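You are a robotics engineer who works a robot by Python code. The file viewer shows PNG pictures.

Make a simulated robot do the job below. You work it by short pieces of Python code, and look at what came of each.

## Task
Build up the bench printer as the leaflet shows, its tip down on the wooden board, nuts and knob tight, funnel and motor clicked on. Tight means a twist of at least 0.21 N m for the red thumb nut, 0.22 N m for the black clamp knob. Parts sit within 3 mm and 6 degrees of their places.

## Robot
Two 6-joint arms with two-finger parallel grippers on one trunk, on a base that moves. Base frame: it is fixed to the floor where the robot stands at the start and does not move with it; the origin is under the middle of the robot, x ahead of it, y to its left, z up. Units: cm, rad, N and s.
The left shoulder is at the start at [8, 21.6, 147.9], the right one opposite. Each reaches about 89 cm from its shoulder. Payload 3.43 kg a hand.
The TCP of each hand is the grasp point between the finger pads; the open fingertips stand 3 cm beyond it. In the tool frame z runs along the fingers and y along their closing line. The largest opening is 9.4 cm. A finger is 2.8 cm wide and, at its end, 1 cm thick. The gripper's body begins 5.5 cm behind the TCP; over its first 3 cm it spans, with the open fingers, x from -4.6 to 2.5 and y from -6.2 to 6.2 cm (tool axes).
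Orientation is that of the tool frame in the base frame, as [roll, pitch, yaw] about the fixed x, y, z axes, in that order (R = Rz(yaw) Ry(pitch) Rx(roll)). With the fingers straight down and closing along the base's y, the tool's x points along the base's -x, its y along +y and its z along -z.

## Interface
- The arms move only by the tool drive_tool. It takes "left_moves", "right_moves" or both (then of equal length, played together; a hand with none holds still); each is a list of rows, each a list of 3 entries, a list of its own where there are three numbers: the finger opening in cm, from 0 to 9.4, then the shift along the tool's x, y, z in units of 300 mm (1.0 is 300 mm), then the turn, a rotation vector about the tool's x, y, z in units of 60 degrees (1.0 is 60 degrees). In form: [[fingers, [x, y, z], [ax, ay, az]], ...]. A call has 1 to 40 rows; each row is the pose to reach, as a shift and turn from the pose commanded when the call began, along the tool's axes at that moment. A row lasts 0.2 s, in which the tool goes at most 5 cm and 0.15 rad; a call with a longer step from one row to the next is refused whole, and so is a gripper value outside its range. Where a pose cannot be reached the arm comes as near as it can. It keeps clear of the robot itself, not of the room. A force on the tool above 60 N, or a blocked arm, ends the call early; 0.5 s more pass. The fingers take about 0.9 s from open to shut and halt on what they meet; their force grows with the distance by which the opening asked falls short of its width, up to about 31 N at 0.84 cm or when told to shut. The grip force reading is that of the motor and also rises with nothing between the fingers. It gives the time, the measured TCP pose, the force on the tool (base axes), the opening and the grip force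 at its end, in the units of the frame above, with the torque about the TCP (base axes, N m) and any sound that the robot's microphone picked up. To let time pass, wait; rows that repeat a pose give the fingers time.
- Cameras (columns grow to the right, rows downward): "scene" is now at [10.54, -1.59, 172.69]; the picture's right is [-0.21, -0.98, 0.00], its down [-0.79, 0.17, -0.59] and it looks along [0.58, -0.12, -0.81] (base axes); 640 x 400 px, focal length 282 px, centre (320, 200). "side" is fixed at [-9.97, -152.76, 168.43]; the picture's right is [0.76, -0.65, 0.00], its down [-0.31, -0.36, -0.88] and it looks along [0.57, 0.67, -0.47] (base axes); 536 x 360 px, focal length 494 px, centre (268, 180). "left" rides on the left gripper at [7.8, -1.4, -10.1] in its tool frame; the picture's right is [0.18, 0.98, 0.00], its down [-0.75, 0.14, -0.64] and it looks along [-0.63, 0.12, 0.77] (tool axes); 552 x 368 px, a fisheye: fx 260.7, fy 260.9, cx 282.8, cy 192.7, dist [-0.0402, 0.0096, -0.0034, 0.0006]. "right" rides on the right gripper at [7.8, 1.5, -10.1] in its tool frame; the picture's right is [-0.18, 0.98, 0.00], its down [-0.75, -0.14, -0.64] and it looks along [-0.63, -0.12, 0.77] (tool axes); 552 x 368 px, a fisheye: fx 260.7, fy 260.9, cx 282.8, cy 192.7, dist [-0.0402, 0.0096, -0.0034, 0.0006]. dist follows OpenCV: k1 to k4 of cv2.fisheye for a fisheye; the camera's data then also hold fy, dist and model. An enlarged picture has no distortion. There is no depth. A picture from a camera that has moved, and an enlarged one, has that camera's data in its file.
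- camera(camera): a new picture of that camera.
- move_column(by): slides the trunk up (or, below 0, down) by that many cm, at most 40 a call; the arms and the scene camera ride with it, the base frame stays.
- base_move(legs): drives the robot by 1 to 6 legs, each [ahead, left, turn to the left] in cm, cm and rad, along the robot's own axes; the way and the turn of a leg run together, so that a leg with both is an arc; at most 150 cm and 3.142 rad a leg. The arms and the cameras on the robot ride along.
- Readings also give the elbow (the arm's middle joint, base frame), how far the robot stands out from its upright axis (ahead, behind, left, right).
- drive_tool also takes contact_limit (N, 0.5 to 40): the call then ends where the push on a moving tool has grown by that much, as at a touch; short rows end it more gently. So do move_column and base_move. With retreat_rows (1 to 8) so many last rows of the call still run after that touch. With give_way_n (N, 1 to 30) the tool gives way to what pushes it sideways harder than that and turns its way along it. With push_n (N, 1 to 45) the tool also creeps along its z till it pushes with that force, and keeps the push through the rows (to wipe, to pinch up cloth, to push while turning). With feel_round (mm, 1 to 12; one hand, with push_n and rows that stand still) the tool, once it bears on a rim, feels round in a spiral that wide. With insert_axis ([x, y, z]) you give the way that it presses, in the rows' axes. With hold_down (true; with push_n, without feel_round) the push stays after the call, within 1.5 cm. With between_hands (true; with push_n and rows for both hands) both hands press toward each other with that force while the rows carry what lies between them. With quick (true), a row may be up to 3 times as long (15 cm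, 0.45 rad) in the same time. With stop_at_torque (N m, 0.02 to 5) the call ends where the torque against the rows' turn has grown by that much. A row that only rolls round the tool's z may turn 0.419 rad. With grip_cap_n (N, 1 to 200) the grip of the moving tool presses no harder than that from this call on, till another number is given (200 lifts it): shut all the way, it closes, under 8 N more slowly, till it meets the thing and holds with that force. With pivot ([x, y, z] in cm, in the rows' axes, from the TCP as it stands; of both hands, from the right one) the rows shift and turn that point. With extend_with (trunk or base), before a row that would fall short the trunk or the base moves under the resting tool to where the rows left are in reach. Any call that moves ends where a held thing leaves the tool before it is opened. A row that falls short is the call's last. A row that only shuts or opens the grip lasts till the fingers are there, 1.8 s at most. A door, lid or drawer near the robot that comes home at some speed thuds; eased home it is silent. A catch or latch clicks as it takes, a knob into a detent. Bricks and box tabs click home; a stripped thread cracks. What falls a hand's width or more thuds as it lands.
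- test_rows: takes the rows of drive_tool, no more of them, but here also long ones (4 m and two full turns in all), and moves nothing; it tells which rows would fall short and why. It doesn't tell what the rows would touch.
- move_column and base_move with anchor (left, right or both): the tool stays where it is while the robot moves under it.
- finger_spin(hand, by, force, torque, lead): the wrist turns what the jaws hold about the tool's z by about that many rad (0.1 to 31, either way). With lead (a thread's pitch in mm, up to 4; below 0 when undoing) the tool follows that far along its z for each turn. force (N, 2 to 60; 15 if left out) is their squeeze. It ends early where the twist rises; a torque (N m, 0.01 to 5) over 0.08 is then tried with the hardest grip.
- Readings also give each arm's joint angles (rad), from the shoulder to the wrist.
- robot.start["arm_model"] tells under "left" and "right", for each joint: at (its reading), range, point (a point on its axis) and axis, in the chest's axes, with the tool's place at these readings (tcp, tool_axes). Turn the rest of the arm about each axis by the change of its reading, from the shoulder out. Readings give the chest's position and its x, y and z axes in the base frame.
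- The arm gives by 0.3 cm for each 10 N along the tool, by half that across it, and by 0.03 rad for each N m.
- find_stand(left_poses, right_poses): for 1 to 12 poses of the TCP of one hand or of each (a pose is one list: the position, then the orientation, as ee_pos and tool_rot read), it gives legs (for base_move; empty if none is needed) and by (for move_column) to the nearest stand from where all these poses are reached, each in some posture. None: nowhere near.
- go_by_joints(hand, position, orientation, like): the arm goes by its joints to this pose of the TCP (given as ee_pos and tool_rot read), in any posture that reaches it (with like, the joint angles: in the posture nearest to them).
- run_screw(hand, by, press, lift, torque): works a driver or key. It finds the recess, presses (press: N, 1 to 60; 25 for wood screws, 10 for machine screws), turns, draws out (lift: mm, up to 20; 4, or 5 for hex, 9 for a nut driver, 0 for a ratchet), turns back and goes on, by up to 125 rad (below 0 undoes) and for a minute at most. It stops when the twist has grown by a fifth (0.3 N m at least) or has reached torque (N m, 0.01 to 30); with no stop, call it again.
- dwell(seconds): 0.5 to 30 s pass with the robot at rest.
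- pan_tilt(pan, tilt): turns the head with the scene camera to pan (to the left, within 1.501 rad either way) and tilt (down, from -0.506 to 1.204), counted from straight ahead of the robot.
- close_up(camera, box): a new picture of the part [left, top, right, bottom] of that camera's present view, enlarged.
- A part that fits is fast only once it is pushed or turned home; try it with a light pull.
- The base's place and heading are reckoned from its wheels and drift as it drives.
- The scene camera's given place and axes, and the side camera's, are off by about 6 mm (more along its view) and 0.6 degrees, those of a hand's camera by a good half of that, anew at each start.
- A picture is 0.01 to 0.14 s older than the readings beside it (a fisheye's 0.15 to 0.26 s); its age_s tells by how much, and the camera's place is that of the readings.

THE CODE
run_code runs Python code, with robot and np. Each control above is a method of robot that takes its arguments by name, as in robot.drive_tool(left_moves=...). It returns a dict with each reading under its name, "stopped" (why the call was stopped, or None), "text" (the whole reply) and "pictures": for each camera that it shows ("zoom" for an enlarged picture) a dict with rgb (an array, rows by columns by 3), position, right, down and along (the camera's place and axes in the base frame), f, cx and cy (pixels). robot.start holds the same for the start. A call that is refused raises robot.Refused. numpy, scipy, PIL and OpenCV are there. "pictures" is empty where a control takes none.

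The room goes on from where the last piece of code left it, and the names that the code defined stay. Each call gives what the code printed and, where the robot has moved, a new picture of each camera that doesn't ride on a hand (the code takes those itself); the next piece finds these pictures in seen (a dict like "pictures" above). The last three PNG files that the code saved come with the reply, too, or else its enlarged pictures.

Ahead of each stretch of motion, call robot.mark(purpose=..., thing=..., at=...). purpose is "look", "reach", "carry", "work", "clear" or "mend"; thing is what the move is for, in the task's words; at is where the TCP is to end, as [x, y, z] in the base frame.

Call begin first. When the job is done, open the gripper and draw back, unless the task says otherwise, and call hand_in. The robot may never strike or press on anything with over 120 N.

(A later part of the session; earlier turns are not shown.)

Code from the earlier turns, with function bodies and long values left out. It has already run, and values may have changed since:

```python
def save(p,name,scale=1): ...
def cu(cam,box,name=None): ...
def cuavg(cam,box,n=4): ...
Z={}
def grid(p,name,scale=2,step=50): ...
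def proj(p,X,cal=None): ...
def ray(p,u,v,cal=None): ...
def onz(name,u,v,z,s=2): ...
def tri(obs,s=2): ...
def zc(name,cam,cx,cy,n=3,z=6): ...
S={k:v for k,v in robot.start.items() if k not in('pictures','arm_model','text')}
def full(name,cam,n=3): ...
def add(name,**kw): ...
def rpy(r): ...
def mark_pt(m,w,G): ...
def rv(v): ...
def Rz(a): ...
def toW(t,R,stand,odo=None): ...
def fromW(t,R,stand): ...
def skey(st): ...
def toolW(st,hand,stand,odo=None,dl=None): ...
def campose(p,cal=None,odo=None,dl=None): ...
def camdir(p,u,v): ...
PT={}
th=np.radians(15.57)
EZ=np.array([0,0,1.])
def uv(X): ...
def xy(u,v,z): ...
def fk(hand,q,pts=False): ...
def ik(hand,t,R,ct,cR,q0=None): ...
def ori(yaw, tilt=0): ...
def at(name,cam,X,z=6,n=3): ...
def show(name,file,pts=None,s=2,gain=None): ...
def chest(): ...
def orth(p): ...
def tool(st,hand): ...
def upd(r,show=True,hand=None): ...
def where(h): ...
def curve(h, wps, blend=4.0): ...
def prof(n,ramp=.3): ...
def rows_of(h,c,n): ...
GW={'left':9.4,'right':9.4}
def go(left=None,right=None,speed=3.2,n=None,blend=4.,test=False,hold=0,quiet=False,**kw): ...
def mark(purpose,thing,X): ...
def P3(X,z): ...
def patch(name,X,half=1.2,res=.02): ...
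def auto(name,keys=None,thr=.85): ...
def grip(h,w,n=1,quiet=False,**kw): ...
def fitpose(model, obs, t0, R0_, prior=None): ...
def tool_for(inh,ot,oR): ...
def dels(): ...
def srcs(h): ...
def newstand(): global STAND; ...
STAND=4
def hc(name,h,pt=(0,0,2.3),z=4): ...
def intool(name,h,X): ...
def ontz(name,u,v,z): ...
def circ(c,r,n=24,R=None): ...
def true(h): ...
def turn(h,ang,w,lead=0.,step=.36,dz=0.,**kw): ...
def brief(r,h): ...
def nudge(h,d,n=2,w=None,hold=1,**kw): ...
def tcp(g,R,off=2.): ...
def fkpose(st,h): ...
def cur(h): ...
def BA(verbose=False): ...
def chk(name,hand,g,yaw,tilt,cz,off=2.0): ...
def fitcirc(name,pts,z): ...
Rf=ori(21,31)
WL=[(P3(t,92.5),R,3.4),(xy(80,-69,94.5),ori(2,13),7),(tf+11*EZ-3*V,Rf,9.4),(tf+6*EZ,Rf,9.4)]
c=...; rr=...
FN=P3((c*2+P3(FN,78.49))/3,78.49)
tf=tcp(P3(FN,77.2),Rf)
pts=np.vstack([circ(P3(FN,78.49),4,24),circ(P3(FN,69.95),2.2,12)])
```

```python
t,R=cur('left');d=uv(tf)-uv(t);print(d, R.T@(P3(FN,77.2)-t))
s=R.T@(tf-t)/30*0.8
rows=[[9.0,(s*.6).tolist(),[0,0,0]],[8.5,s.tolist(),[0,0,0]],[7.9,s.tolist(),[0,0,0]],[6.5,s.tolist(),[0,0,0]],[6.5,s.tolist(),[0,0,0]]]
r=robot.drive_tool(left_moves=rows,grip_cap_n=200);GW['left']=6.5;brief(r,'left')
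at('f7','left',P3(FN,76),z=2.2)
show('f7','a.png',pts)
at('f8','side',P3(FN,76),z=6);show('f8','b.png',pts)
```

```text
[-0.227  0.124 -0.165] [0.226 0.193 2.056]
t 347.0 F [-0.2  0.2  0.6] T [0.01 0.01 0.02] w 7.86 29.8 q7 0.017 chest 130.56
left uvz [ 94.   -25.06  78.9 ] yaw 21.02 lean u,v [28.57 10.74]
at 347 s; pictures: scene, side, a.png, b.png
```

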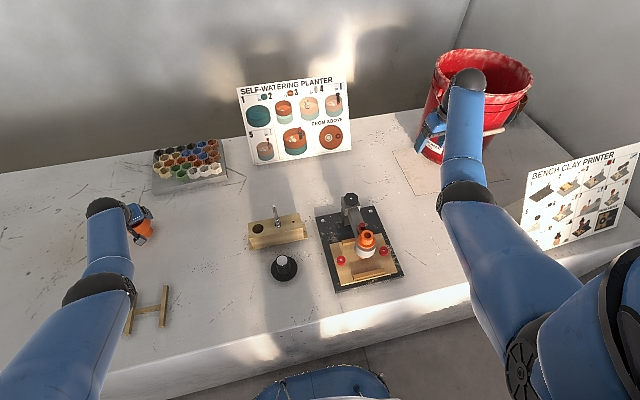

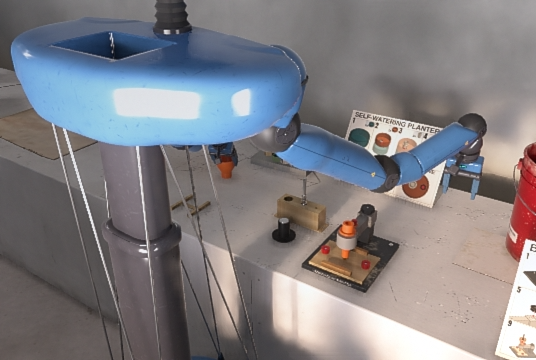

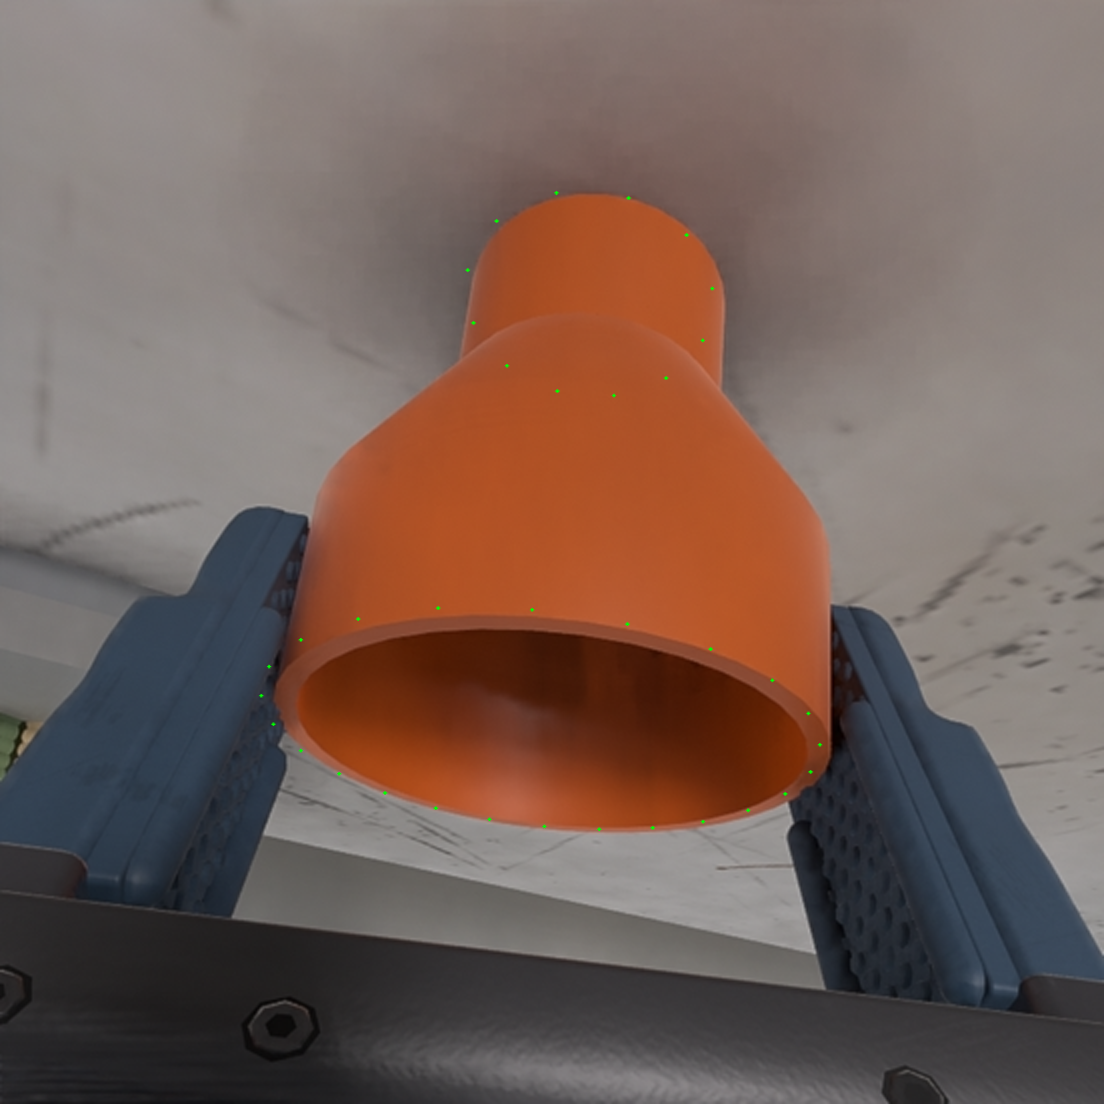

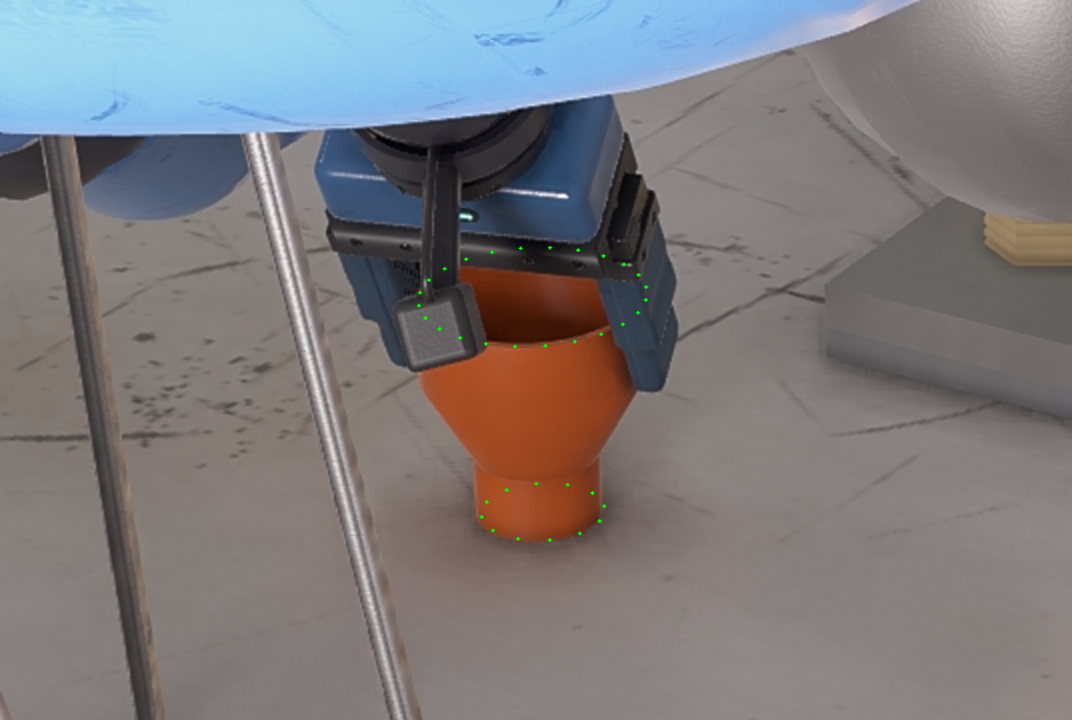

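```python
c,rr=fitcirc('f7',[(275,699),(300,657),(380,624),(500,615),(620,628),(720,660),(800,704),(831,750),(800,794),(700,826),(600,831),(480,818),(380,788),(300,742)],78.45);print(uv(c),rr)
c2,rr2=fitcirc('f7',[(482,256),(505,222),(545,201),(593,193),(640,201),(685,226),(714,263)],69.95);print(uv(c2),rr2)
t,R=cur('left');print(R.T@(c-t),R.T@(c2-t))
for cz in (130.56,138,142,145):
    chk('fun hover','left',(67.42,-94,96.5),-35,31,cz)
    chk('fun seat','left',(67.42,-94,90.6),-35,31,cz)
    chk('fun mid','left',(79,-60,96.5),-10,31,cz)
    chk('aug grip','left',(82.47,-70.04,86.8),-20,0,cz)
    chk('aug lift','left',(82.47,-70.04,97),-20,0,cz)
    chk('aug over','left',(67.42,-94,110),-45,0,cz)
    chk('aug in','left',(67.42,-94,94),-45,0,cz)
    chk('mot grip','left',(70.15,-69.35,75.5),-25,0,cz)
    chk('mot over','left',(67.42,-94,102),-45,0,cz)
    print()
```

```text
[ 95.099 -24.61   78.45 ] 3.9998254981053476
[ 94.952 -24.697  69.95 ] 2.2194162485000786
[-0.788  0.024  0.992] [ 3.718 -0.027  8.201]
fun hover   left  cz130.56 err0.00 marg0.32 [-0.92  0.47  1.74 -0.17 -1.69  0.27] elbow [ 42. -65. 100.] wrist [ 58. -87. 116.]
fun seat    left  cz130.56 err0.00 marg0.48 [-0.92  0.4   1.65 -0.17 -1.53  0.3 ] elbow [ 40. -63.  99.] wrist [ 58. -87. 110.]
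fun mid     left  cz130.56 err0.00 marg0.21 [-0.21  0.26  2.07 -0.03 -1.79  0.05] elbow [ 43. -52.  97.] wrist [ 68. -58. 116.]
aug grip    left  cz130.56 err0.00 marg0.15 [-0.36  0.65  1.21  0.   -1.85  0.03] elbow [ 53. -58. 104.] wrist [ 82. -70. 109.]
aug lift    left  cz130.56 err0.00 marg-0.10 [-0.36  0.74  1.37  0.   -2.11  0.03] elbow [ 55. -59. 106.] wrist [ 82. -70. 119.]
aug over    left  cz130.56 err0.00 marg-0.30 [-0.85  1.    1.31  0.   -2.31  0.1 ] elbow [ 51. -74. 114.] wrist [ 67. -94. 132.]
aug in      left  cz130.56 err0.00 marg0.02 [-0.85  0.77  1.21  0.   -1.98  0.1 ] elbow [ 48. -70. 107.] wrist [ 67. -94. 116.]
mot grip    left  cz130.56 err0.00 marg0.27 [-0.45  0.26  1.47  0.   -1.73  0.04] elbow [ 42. -55.  97.] wrist [ 70. -69.  98.]
mot over    left  cz130.56 err0.00 marg-0.15 [-0.85  0.87  1.29  0.   -2.16  0.1 ] elbow [ 49. -72. 110.] wrist [ 67. -94. 124.]

fun hover   left  cz138 err0.00 marg0.52 [-0.92  0.38  1.62 -0.17 -1.49  0.3 ] elbow [ 40. -63. 106.] wrist [ 58. -87. 116.]
fun seat    left  cz138 err0.00 marg0.69 [-0.92  0.35  1.49 -0.18 -1.32  0.33] elbow [ 39. -62. 105.] wrist [ 58. -87. 110.]
fun mid     left  cz138 err0.00 marg0.44 [-0.21  0.16  1.95 -0.03 -1.57  0.05] elbow [ 39. -51. 103.] wrist [ 68. -58. 116.]
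aug grip    left  cz138 err0.00 marg0.37 [-0.36  0.63  1.    0.   -1.63  0.03] elbow [ 53. -58. 111.] wrist [ 82. -70. 109.]
aug lift    left  cz138 err0.00 marg0.08 [-0.36  0.67  1.26  0.   -1.93  0.03] elbow [ 54. -58. 112.] wrist [ 82. -70. 119.]
aug over    left  cz138 err0.00 marg-0.16 [-0.85  0.87  1.3   0.   -2.17  0.1 ] elbow [ 49. -72. 118.] wrist [ 67. -94. 132.]
aug in      left  cz138 err0.00 marg0.22 [-0.85  0.72  1.07  0.   -1.79  0.1 ] elbow [ 47. -69. 113.] wrist [ 67. -94. 116.]
mot grip    left  cz138 err0.00 marg0.52 [-0.45  0.28  1.21  0.   -1.49  0.04] elbow [ 42. -55. 104.] wrist [ 70. -69.  98.]
mot over    left  cz138 err0.00 marg0.01 [-0.85  0.78  1.22  0.   -2.    0.1 ] elbow [ 48. -71. 115.] wrist [ 67. -94. 124.]

fun hover   left  cz142 err0.00 marg0.63 [-0.92  0.36  1.53 -0.17 -1.38  0.32] elbow [ 40. -62. 109.] wrist [ 58. -87. 116.]
fun seat    left  cz142 err0.00 marg0.80 [-0.92  0.34  1.38 -0.18 -1.2   0.36] elbow [ 39. -61. 109.] wrist [ 58. -87. 110.]
fun mid     left  cz142 err0.00 marg0.56 [-0.21  0.12  1.87 -0.03 -1.44  0.06] elbow [ 38. -51. 106.] wrist [ 68. -58. 116.]
aug grip    left  cz142 err0.00 marg0.52 [-0.36  0.66  0.83  0.   -1.49  0.03] elbow [ 53. -58. 116.] wrist [ 82. -70. 109.]
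aug lift    left  cz142 err0.00 marg0.19 [-0.36  0.64  1.18  0.   -1.82  0.03] elbow [ 53. -58. 115.] wrist [ 82. -70. 119.]
aug over    left  cz142 err0.00 marg-0.08 [-0.85  0.82  1.27  0.   -2.09  0.1 ] elbow [ 49. -71. 120.] wrist [ 67. -94. 132.]
aug in      left  cz142 err0.00 marg0.34 [-0.85  0.71  0.96  0.   -1.67  0.1 ] elbow [ 47. -69. 117.] wrist [ 67. -94. 116.]
mot grip    left  cz142 err0.00 marg0.66 [-0.45  0.32  1.03  0.   -1.35  0.04] elbow [ 43. -56. 109.] wrist [ 70. -69.  98.]
mot over    left  cz142 err0.00 marg0.11 [-0.85  0.74  1.16  0.   -1.9   0.1 ] elbow [ 48. -70. 118.] wrist [ 67. -94. 124.]

fun hover   left  cz145 err0.00 marg0.72 [-0.92  0.34  1.46 -0.18 -1.29  0.34] elbow [ 39. -62. 112.] wrist [ 58. -87. 116.]
fun seat    left  cz145 err0.00 marg0.90 [-0.92  0.34  1.28 -0.19 -1.11  0.38] elbow [ 39. -61. 112.] wrist [ 58. -87. 110.]
fun mid     left  cz145 err0.00 marg0.66 [-0.21  0.1   1.79 -0.03 -1.35  0.06] elbow [ 37. -51. 109.] wrist [ 68. -58. 116.]
aug grip    left  cz145 err0.00 marg0.62 [-0.36  0.7   0.66  0.   -1.36  0.03] elbow [ 54. -59. 120.] wrist [ 82. -70. 109.]
aug lift    left  cz145 err0.00 marg0.27 [-0.36  0.63  1.1   0.   -1.73  0.03] elbow [ 53. -58. 118.] wrist [ 82. -70. 119.]
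aug over    left  cz145 err0.00 marg-0.01 [-0.85  0.79  1.23  0.   -2.02  0.1 ] elbow [ 48. -71. 122.] wrist [ 67. -94. 132.]
aug in      left  cz145 err0.00 marg0.44 [-0.85  0.72  0.85  0.   -1.57  0.1 ] elbow [ 47. -70. 120.] wrist [ 67. -94. 116.]
mot grip    left  cz145 err0.00 marg0.79 [-0.45  0.36  0.85  0.   -1.22  0.04] elbow [ 45. -56. 112.] wrist [ 70. -69.  98.]
mot over    left  cz145 err0.00 marg0.19 [-0.85  0.72  1.09  0.   -1.82  0.1 ] elbow [ 47. -70. 120.] wrist [ 67. -94. 124.]
at 347 s; pictures: none, as the robot has not moved
```

```python
t,R=cur('left')
ax=(R.T@EZ*1.0+ (R.T@(c-c2))/np.linalg.norm(c-c2)*0.5);ax/=np.linalg.norm(ax)   # funnel's up axis in the tool
mid=R.T@((c+c2)/2-t);foot=mid-ax*4.25
def frame(axz,xh):
    x=xh-axz*(axz@xh);x/=np.linalg.norm(x);return np.c_[x,np.cross(axz,x),axz]
INF=(foot,frame(ax,np.array([-1.,0,0])))
def fpose(X,yaw,inh=None): return tool_for(INF if inh is None else inh,X,Rz(th+np.radians(yaw)))
NK0=P3(PT['T_top'],86.0)
W=[(t+4*EZ,R,6.5),(*fpose(xy(83,-50,88.5),-3),6.5),(*fpose(xy(72.5,-76,90.5),-22),6.5),(*fpose(P3(NK0,90),-35),6.5),(*fpose(P3(NK0,87.2),-35),6.5)]
for a,b,_ in W: print(uv(a).round(2),np.degrees(np.arccos(-b[2,2])))
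go(left=W,blend=[3,10,8,2.5],speed=3.6,hold=2,test=True)
```

```text
[ 94.   -25.06  82.9 ] 30.876732857208165
[ 81.87 -49.96  97.44] 31.25381298117651
[ 71.44 -75.59  99.44] 31.25381298117651
[ 66.51 -93.38  98.94] 31.25381298117651
[ 66.51 -93.38  96.14] 31.25381298117651
left 30 rows; ik err 0.0 margin 0.18 elbow z 96.0 q [-0.92  0.44  0.    1.71 -0.18 -1.63  0.28]
every row is in reach
at 347 s; pictures: scene, side
```

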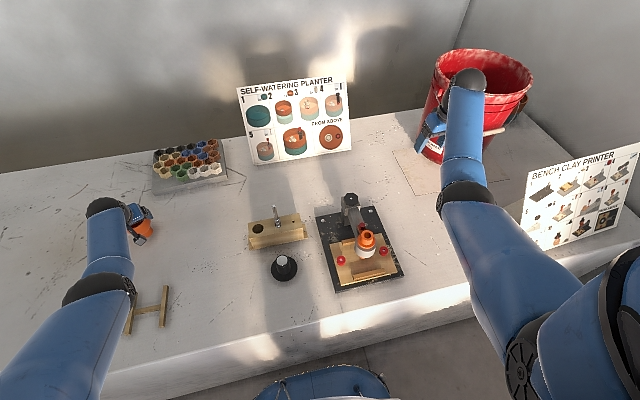

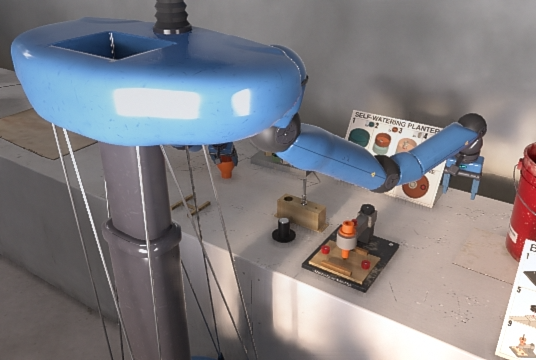

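```python
mark('carry','funnel',fpose(P3(NK0,83.45),-35)[0])
r=brief(go(left=W,blend=[3,10,8,2.5],speed=3.6,hold=2,quiet=True),'left')
def funpts():
    t,R=cur('left');f=t+R@INF[0];Ro=R@INF[1];a=np.linspace(0,2*np.pi,20,endpoint=False)
    C=np.c_[np.cos(a),np.sin(a),0*a]
    return np.vstack([f+(C*2.2)@Ro.T,f+(C*4+[0,0,8.5])@Ro.T]),f,Ro[:,2]
fp,f,a=funpts();print(uv(f),np.degrees(uv(a)))
bp=np.vstack([circ(NK0,1.685,16),circ(P3(NK0,83.42),2.5,16)])
at('g1','left',P3(NK0,88),z=2.5);at('g2','side',P3(NK0,89),z=6);at('g3','scene',P3(NK0,88),z=5);at('g4','left',P3(NK0,86),z=5)
show('g1','a.png',np.vstack([fp,bp]));show('g2','b.png',np.vstack([fp,bp]));show('g3','c.png',np.vstack([fp,bp]))
```

```text
note: camera and TCP readings differ [-0.086  0.235  0.142]
note: camera and TCP readings differ [-0.085  0.235  0.141]
t 353.5 F [-0.5 -0.6 -1.1] T [ 0.04 -0.    0.  ] w 7.86 30.0 q7 0.284 chest 130.56
left uvz [ 66.47 -93.5   96.14] yaw -34.75 lean u,v [ 25.38 -16.92]
[ 67.415 -94.11   87.2  ] [-0.029 -0.137 57.296]
at 354 s; pictures: scene, side, a.png, b.png, c.png
```

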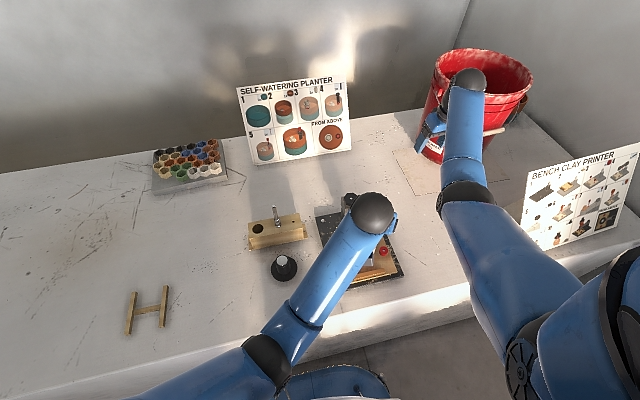

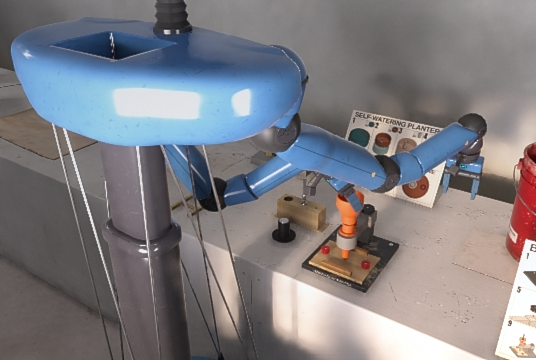

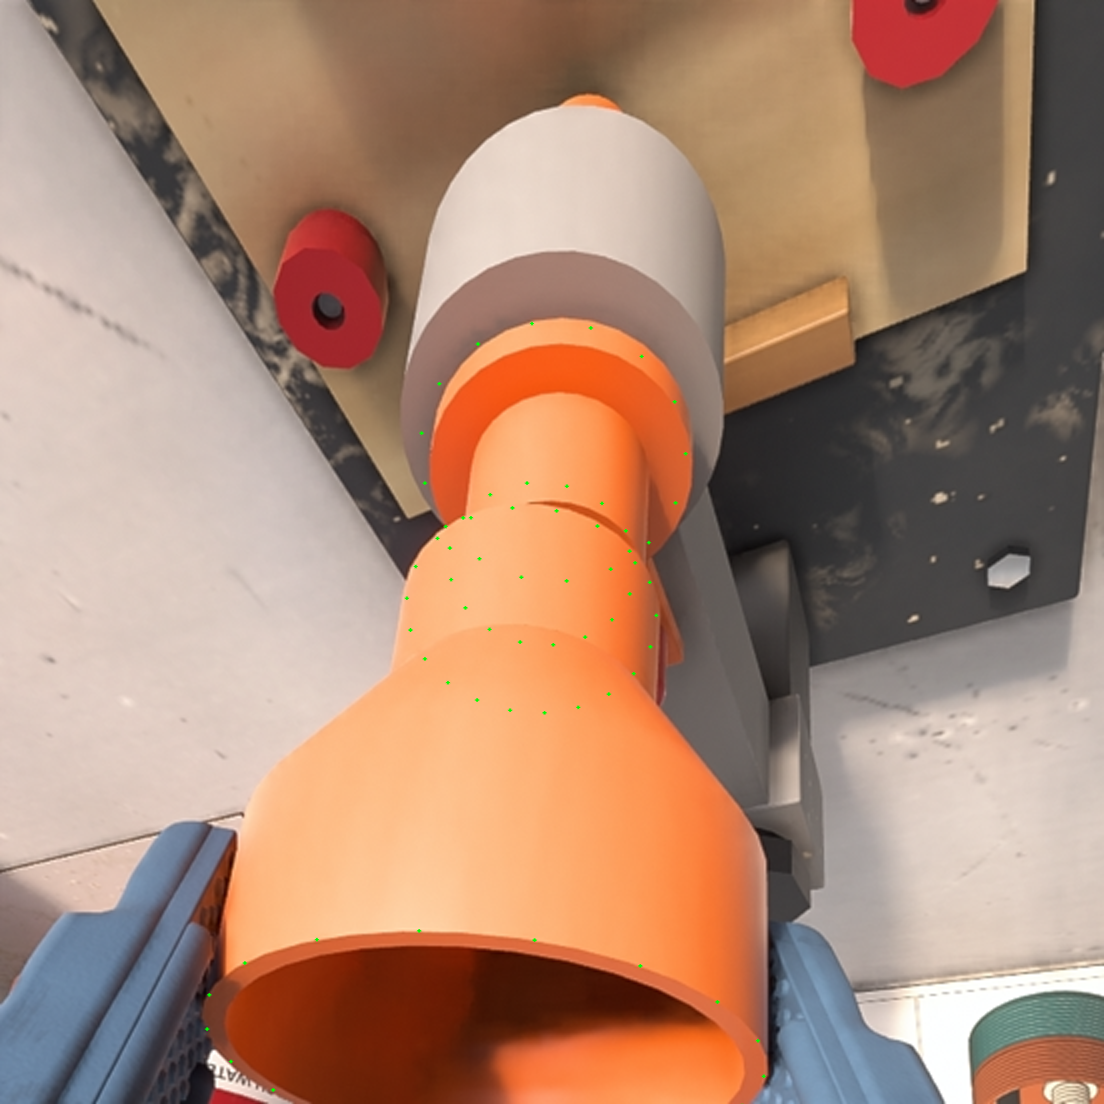

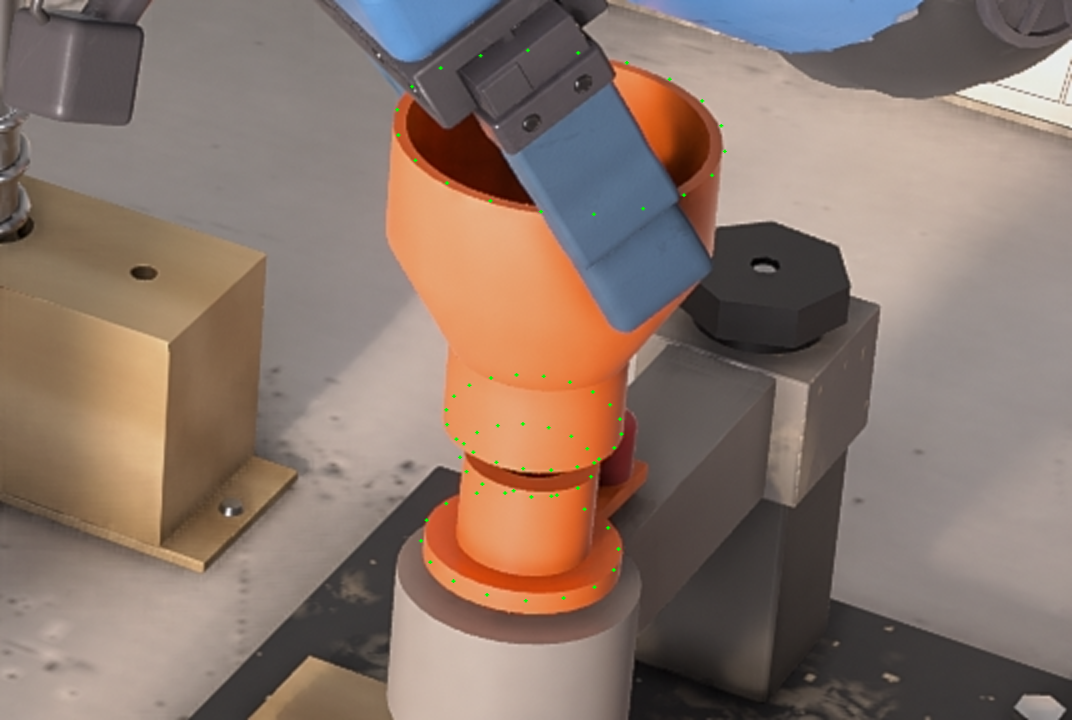

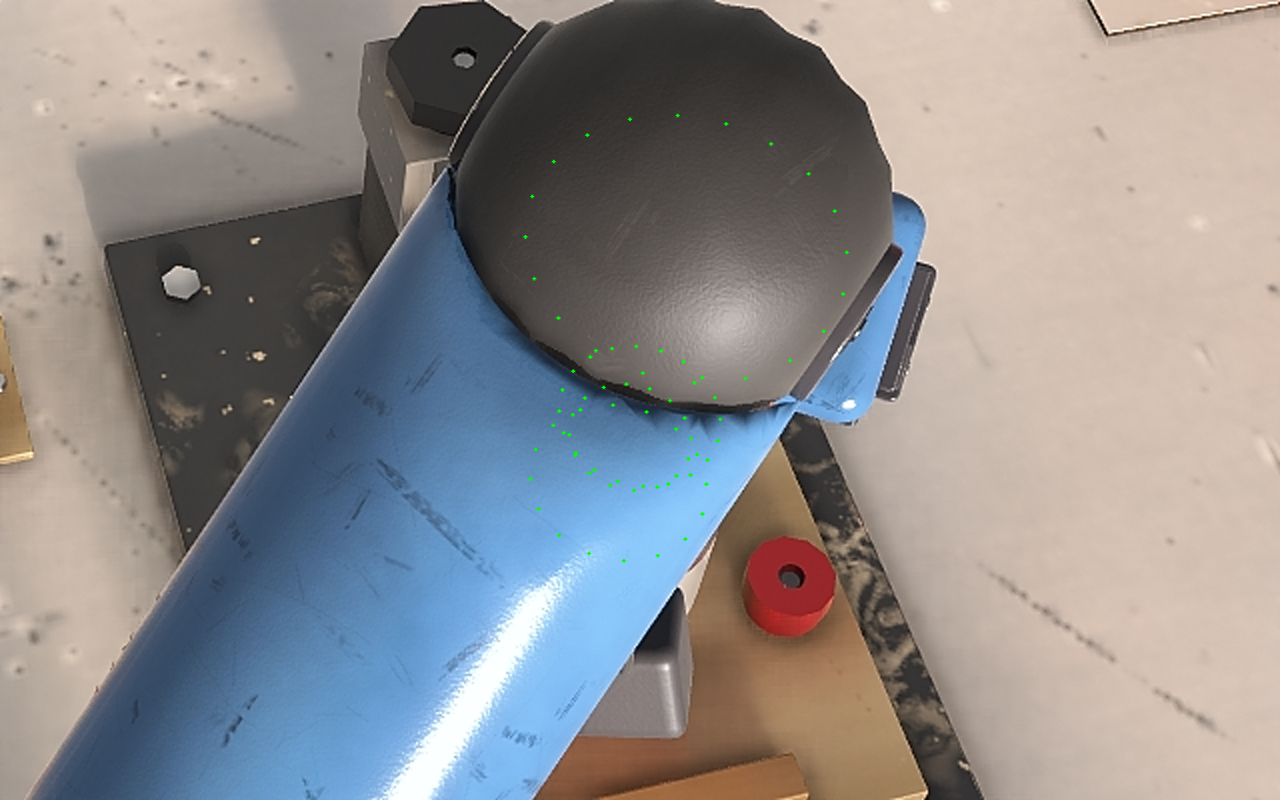

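```python
for k in ('T_top','A_ring','N_L','N_R','boltL','B_BL'): print(k,uv(PT[k]))
show('g4','a.png',gain=2.0)
show('g2','b.png',gain=1.5,s=3)
show('g1','c.png',np.array([PT[k] for k in ('N_L','N_R','boltL','B_BL','B_BR')]))
print(list(Z)[-30:])
```

```text
T_top [ 67.446 -94.012  85.991]
A_ring [ 67.484 -94.045  82.492]
N_L [ 67.444 -87.042  74.169]
N_R [  67.472 -101.039   74.171]
boltL [ 84.014 -85.26   71.998]
B_BL [ 74.346 -85.057  72.437]
['s36', 'h36', 'l37', 's37', 'l38', 'h38', 's38', 'l39', 's39', 'l40', 's40', 'l41', 's41', 'h41', 'l42', 's42', 'h42_fun', 'f1', 'f2', 'sc', 'f3', 'f4', 'f5', 'f6', 'f7', 'f8', 'g1', 'g2', 'g3', 'g4']
at 354 s; pictures: a.png, b.png, c.png
```

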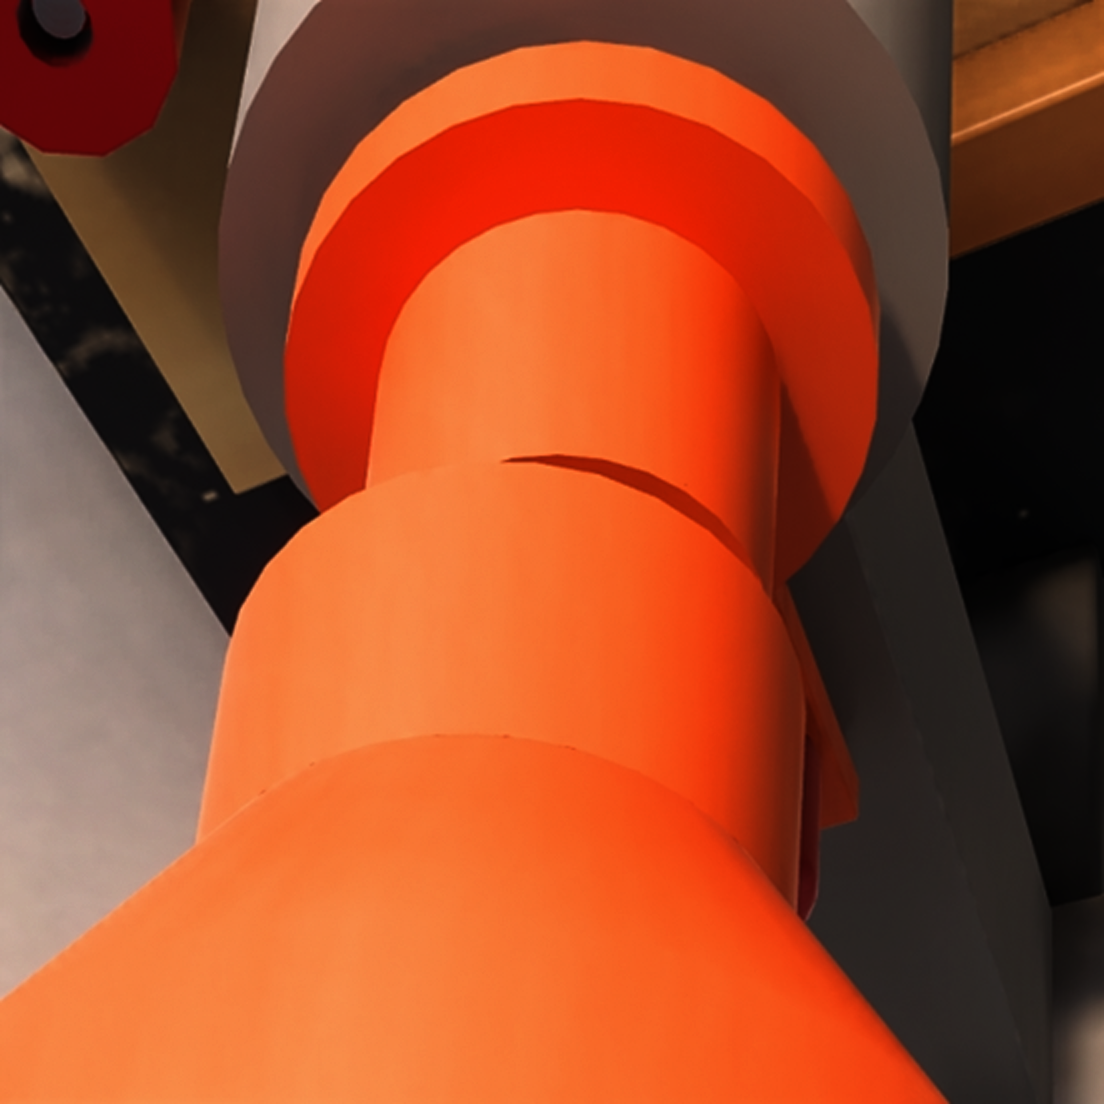

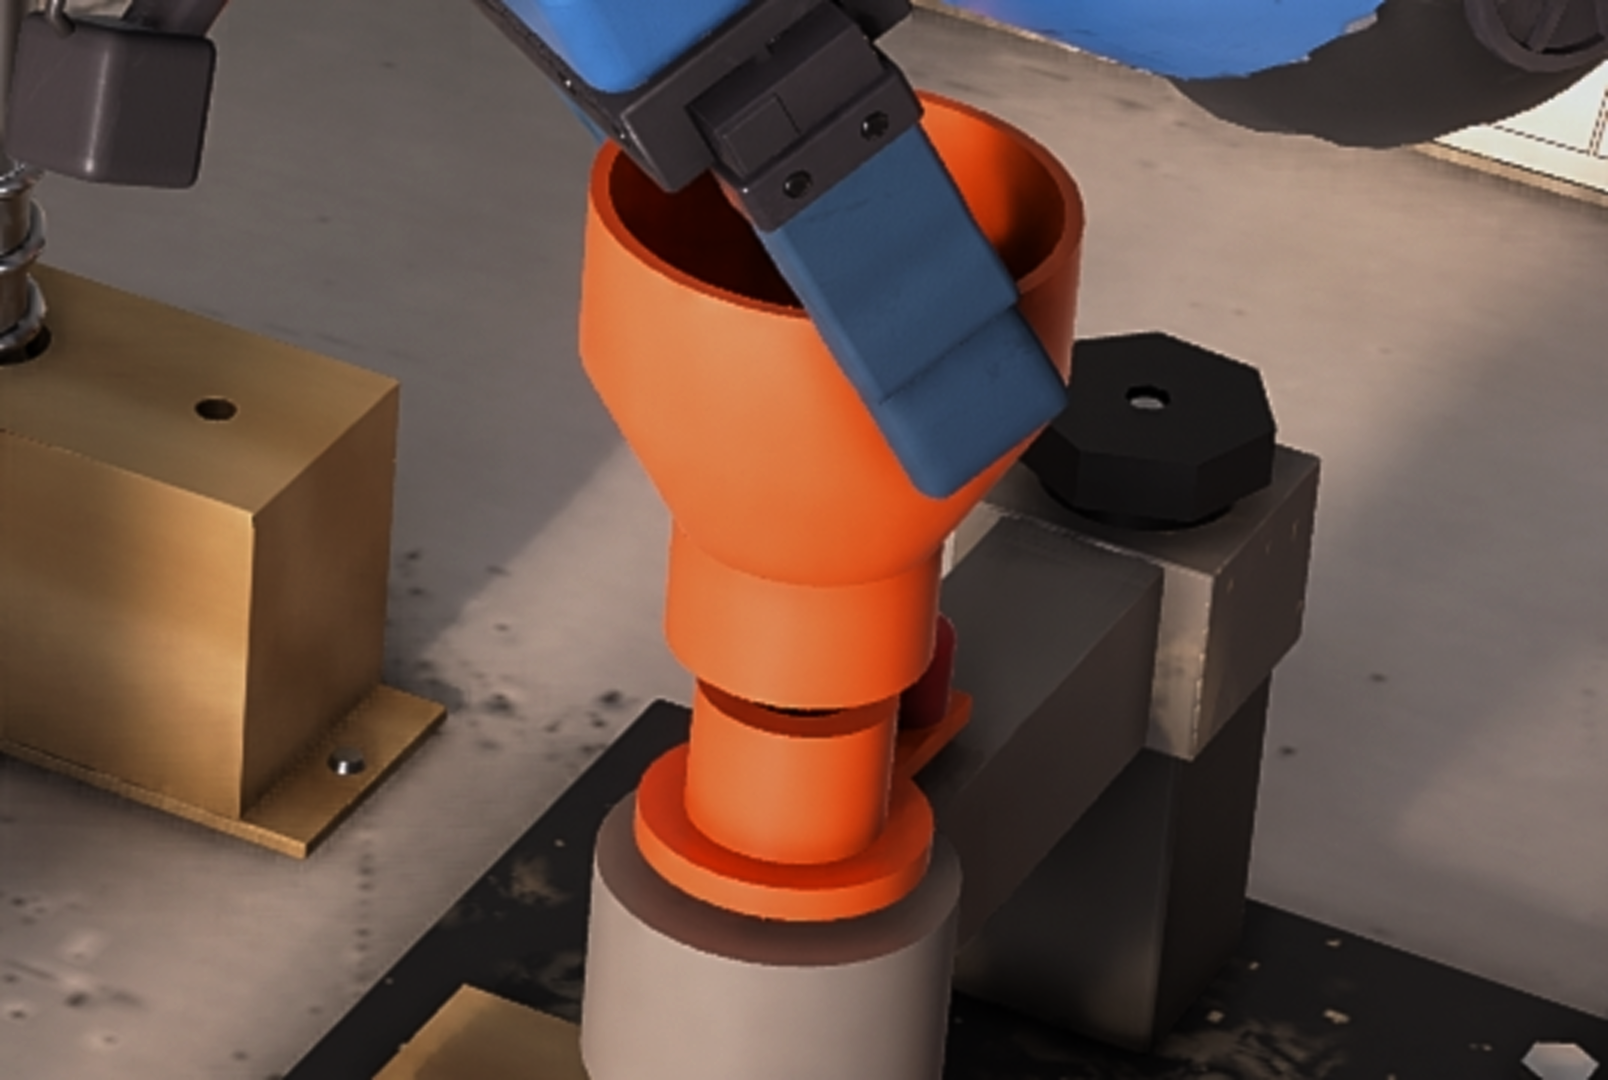

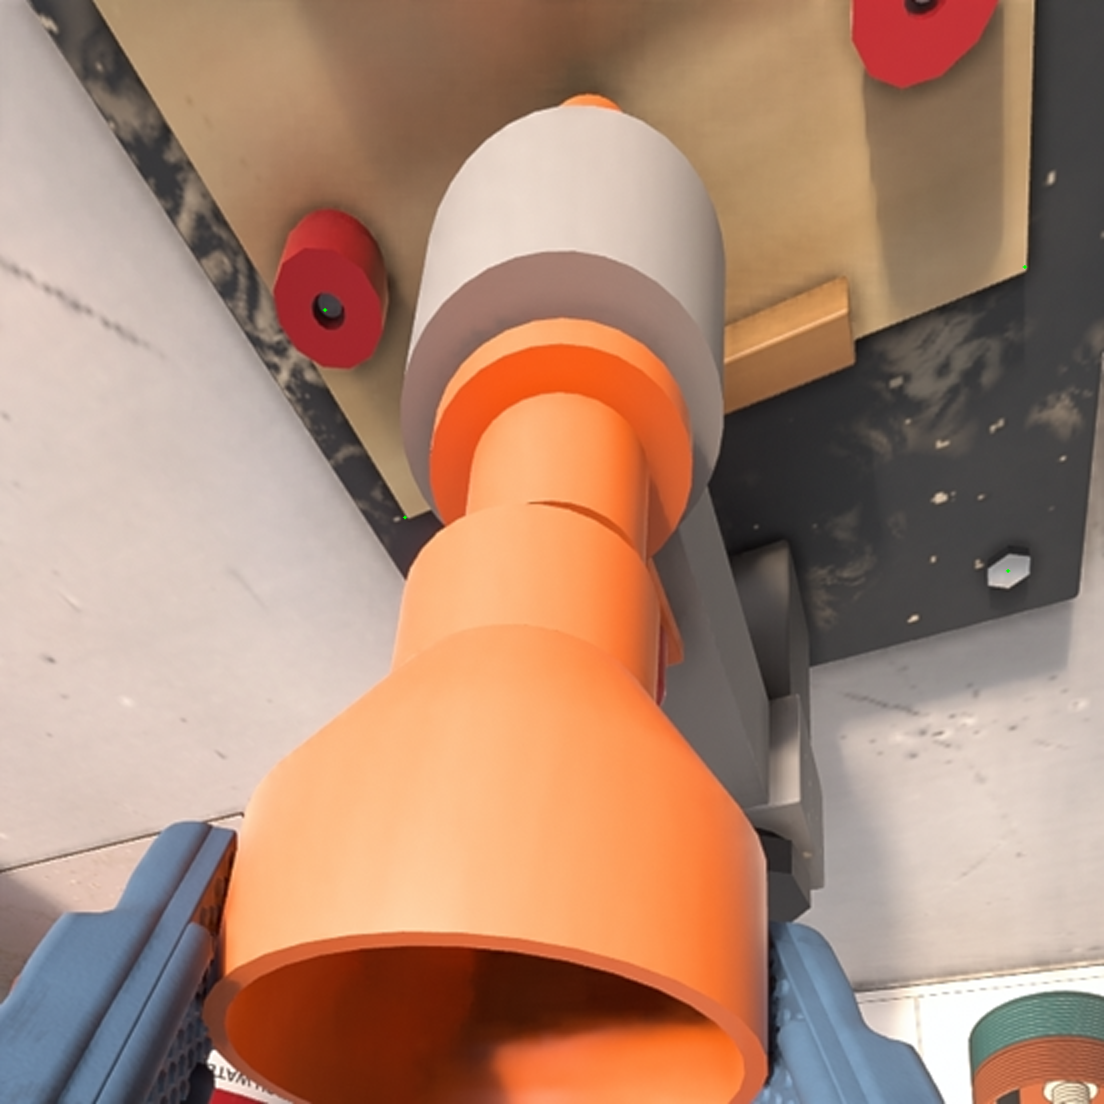

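```python
from scipy.optimize import least_squares
def circfit(obs,x0,R=None,z=None):
    # obs: {name:(scale,[(u,v),..])}; level circle
    def res(p):
        zz=p[2] if z is None else z;rr=p[3] if R is None else R
        return np.r_[[np.linalg.norm(onz(n,u,v,zz,s)[:2]-p[:2])-rr for n,(s,P) in obs.items() for u,v in P],1e-4*(p-x0)]
    x0=np.array(x0,float);o=least_squares(res,x0);p=o.x
    if z is not None:p[2]=z
    if R is not None:p[3]=R
    print('centre',uv(p[:3]).round(3),'R',p[3].round(3),'rms',np.sqrt(np.mean(o.fun**2)).round(3));return p[:3],p[3]
newstand()
for n in ('g1','g3','g4'): Z[n]['stand']=STAND
add('g1',N_R=(329,310),boltL=(1009,571),B_BL=(1026,271),B_BR=(409,518));auto('g1');add('g3',boltL=(181,282));auto('g3')
BA()
fl={'g4':(2,[(287,350),(306,268),(365,190),(456,125),(520,105),(585,99),(655,108),(715,132),(772,168),(820,215),(856,275),(876,340),(877,420),(866,470),(840,520)]),'g2':(3,[(638,800),(650,838),(700,872),(760,887),(810,888),(870,875),(915,847),(932,815)])}
nb={'g4':(2,[(390,328),(432,268),(478,232),(530,213),(578,209),(625,214),(672,233),(715,260),(748,298)]),'g2':(3,[(690,820),(715,845),(760,861),(800,863),(840,857),(872,840)])}
nt={'g4':(2,[(510,458),(555,454),(610,460),(660,480),(705,511),(735,545)]),'g2':(3,[(697,686),(715,713),(760,733),(810,738),(850,731),(885,712)])}
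ft={'g4':(2,[(242,608),(268,565),(310,520),(365,489),(430,468),(500,461),(570,468),(635,488),(700,524),(750,566),(785,615)]),'g2':(3,[(668,642),(690,677),(730,698),(790,708),(840,706),(890,695),(922,670),(933,645)])}
x0=np.r_[NK0,2]
circfit(fl,x0);circfit(nb,x0);cN,_=circfit(nt,x0,R=1.7);cF,_=circfit(ft,x0)
print(uv(funpts()[1]))
```

```text
g1 4 marks, mean shift u,v [0.094 0.038]
g3 4 marks, mean shift u,v [0.034 0.008]
rms 0.5127516514362517 bad [('l2_rack', 'pin', np.float64(3.3)), ('s2_rg', 't++', np.float64(3.6))]
odo 18 [-0.626  0.499] -0.0066 [0.077 0.087 0.003]
centre [ 67.603 -93.986  83.554] R 2.465 rms 0.045
centre [ 67.582 -94.016  83.518] R 1.649 rms 0.022
centre [ 67.606 -94.046  86.102] R 1.7 rms 0.046
centre [ 67.262 -94.128  87.209] R 2.208 rms 0.041
[ 67.338 -94.178  87.215]
at 354 s; pictures: none, as the robot has not moved
```

```python
t,R=cur('left');d=xy(0.30,0.10,0)
r=brief(go(left=[(t+d-0.5*EZ,R,6.5),(t+d-3.7*EZ,R,6.5)],blend=0.3,n=10,hold=1,quiet=True,contact_limit=5),'left')
fp,f,a=funpts();print(uv(f),np.degrees(uv(a)))
at('g5','left',P3(NK0,86),z=2.5);at('g6','side',P3(NK0,86),z=6)
show('g5','a.png',fp,gain=1.5);show('g6','b.png',fp,gain=1.3)
```

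```text
t 355.2 F [-0.1  0.1 -0.3] T [ 0.01 -0.01  0.02] w 7.86 30.2 q7 0.286 chest 130.64
left uvz [ 66.71 -93.57  94.79] yaw -34.61 lean u,v [ 25.42 -16.91]
  > stopped in row 6 (left hand): the force on the tool changed by as much as was asked; the commanded pose now lies on the row's line, as far along as the tool got
[ 67.661 -94.191  85.849] [-0.029 -0.077 57.296]
at 355 s; pictures: scene, side, a.png, b.png
```

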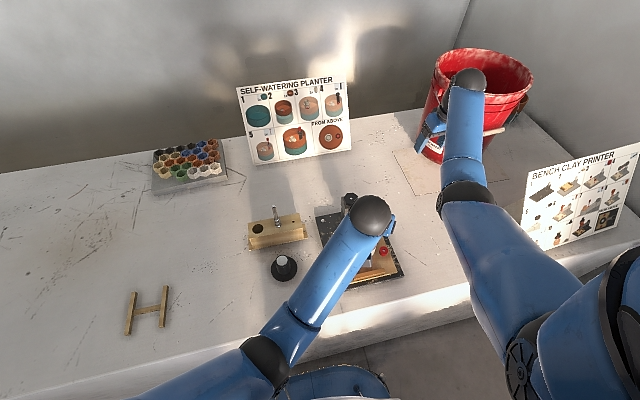

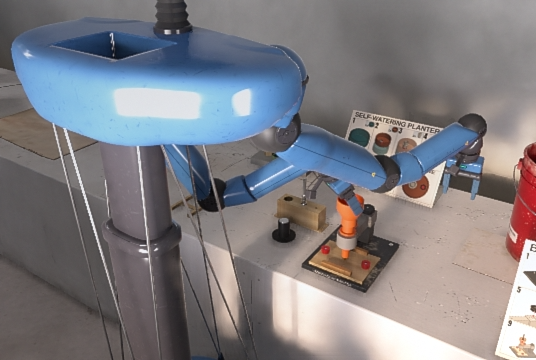

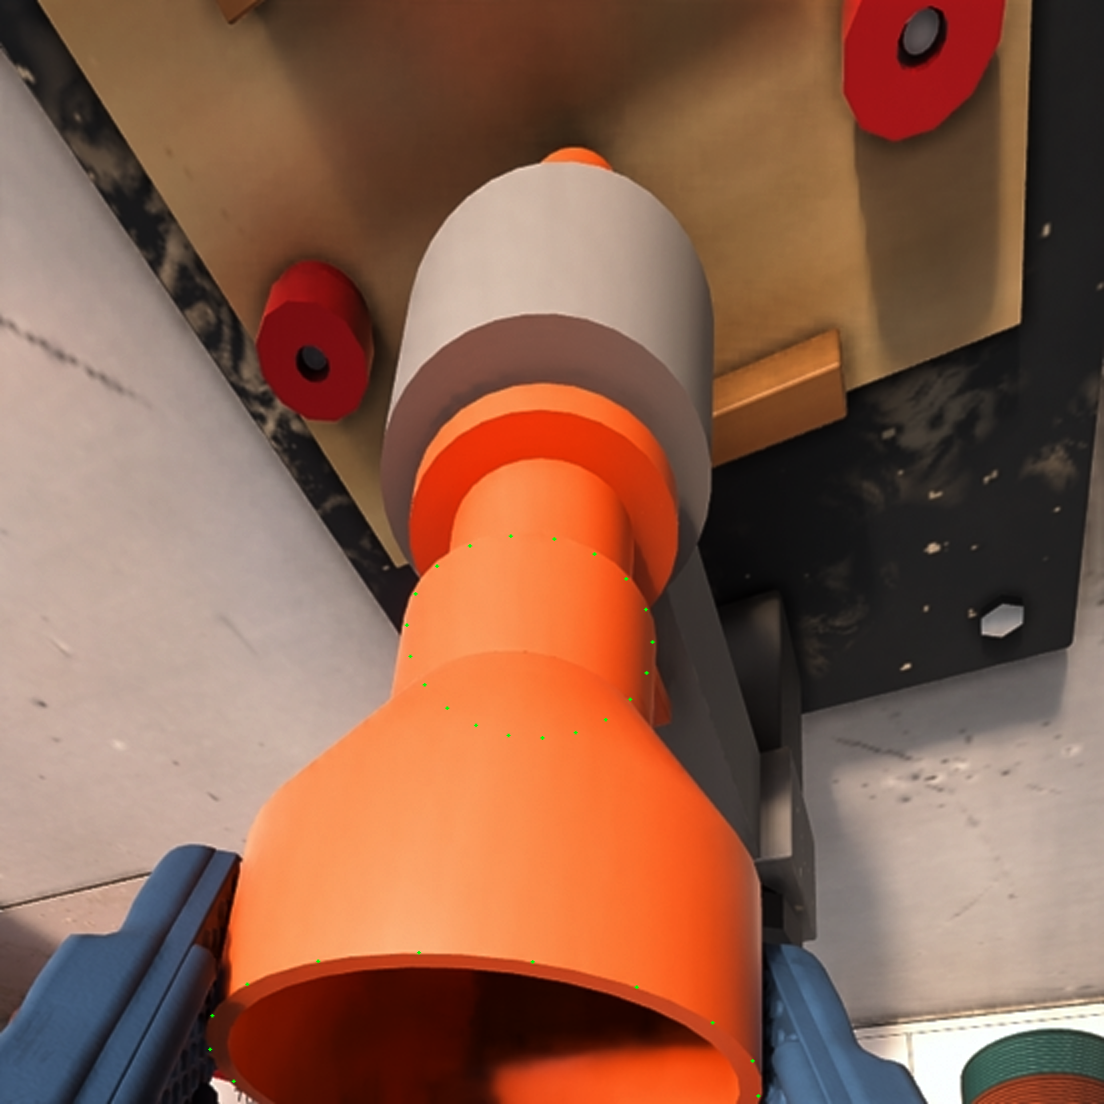

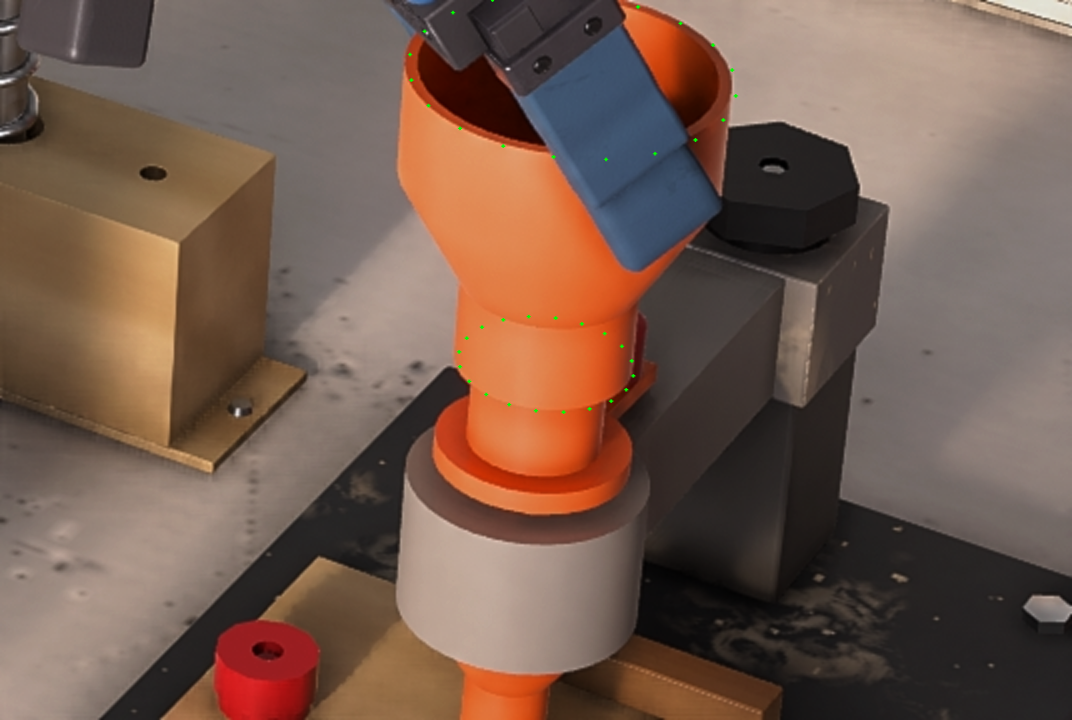

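```python
t,R=cur('left');d=xy(0.02,0.13,0)
rows=[[6.5,(R.T@(d-z*EZ)/30).tolist(),[0,0,0]] for z in (0,0.05,0.25,0.6,1.0,1.4,1.8,2.1,2.3,2.4,2.4)]
r=brief(robot.drive_tool(left_moves=rows,contact_limit=6),'left')
fp,f,a=funpts();print(uv(f),np.degrees(uv(a)))
at('g5','left',P3(NK0,86),z=2.5);at('g6','side',P3(NK0,86),z=6)
show('g5','a.png',fp,gain=1.5);show('g6','b.png',fp,gain=1.3)
```

```text
t 356.7 F [-0.2  0.4  0.3] T [-0.06 -0.03  0.01] w 7.86 29.7 q7 0.284 chest 130.64
left uvz [ 66.69 -93.35  94.8 ] yaw -34.65 lean u,v [ 25.65 -17.14]
  > stopped in row 5 (left hand): the force on the tool changed by as much as was asked; the commanded pose now lies on the row's line, as far along as the tool got
[ 67.674 -94.002  85.869] [-0.289  0.154 57.295]
at 357 s; pictures: scene, side, a.png, b.png
```

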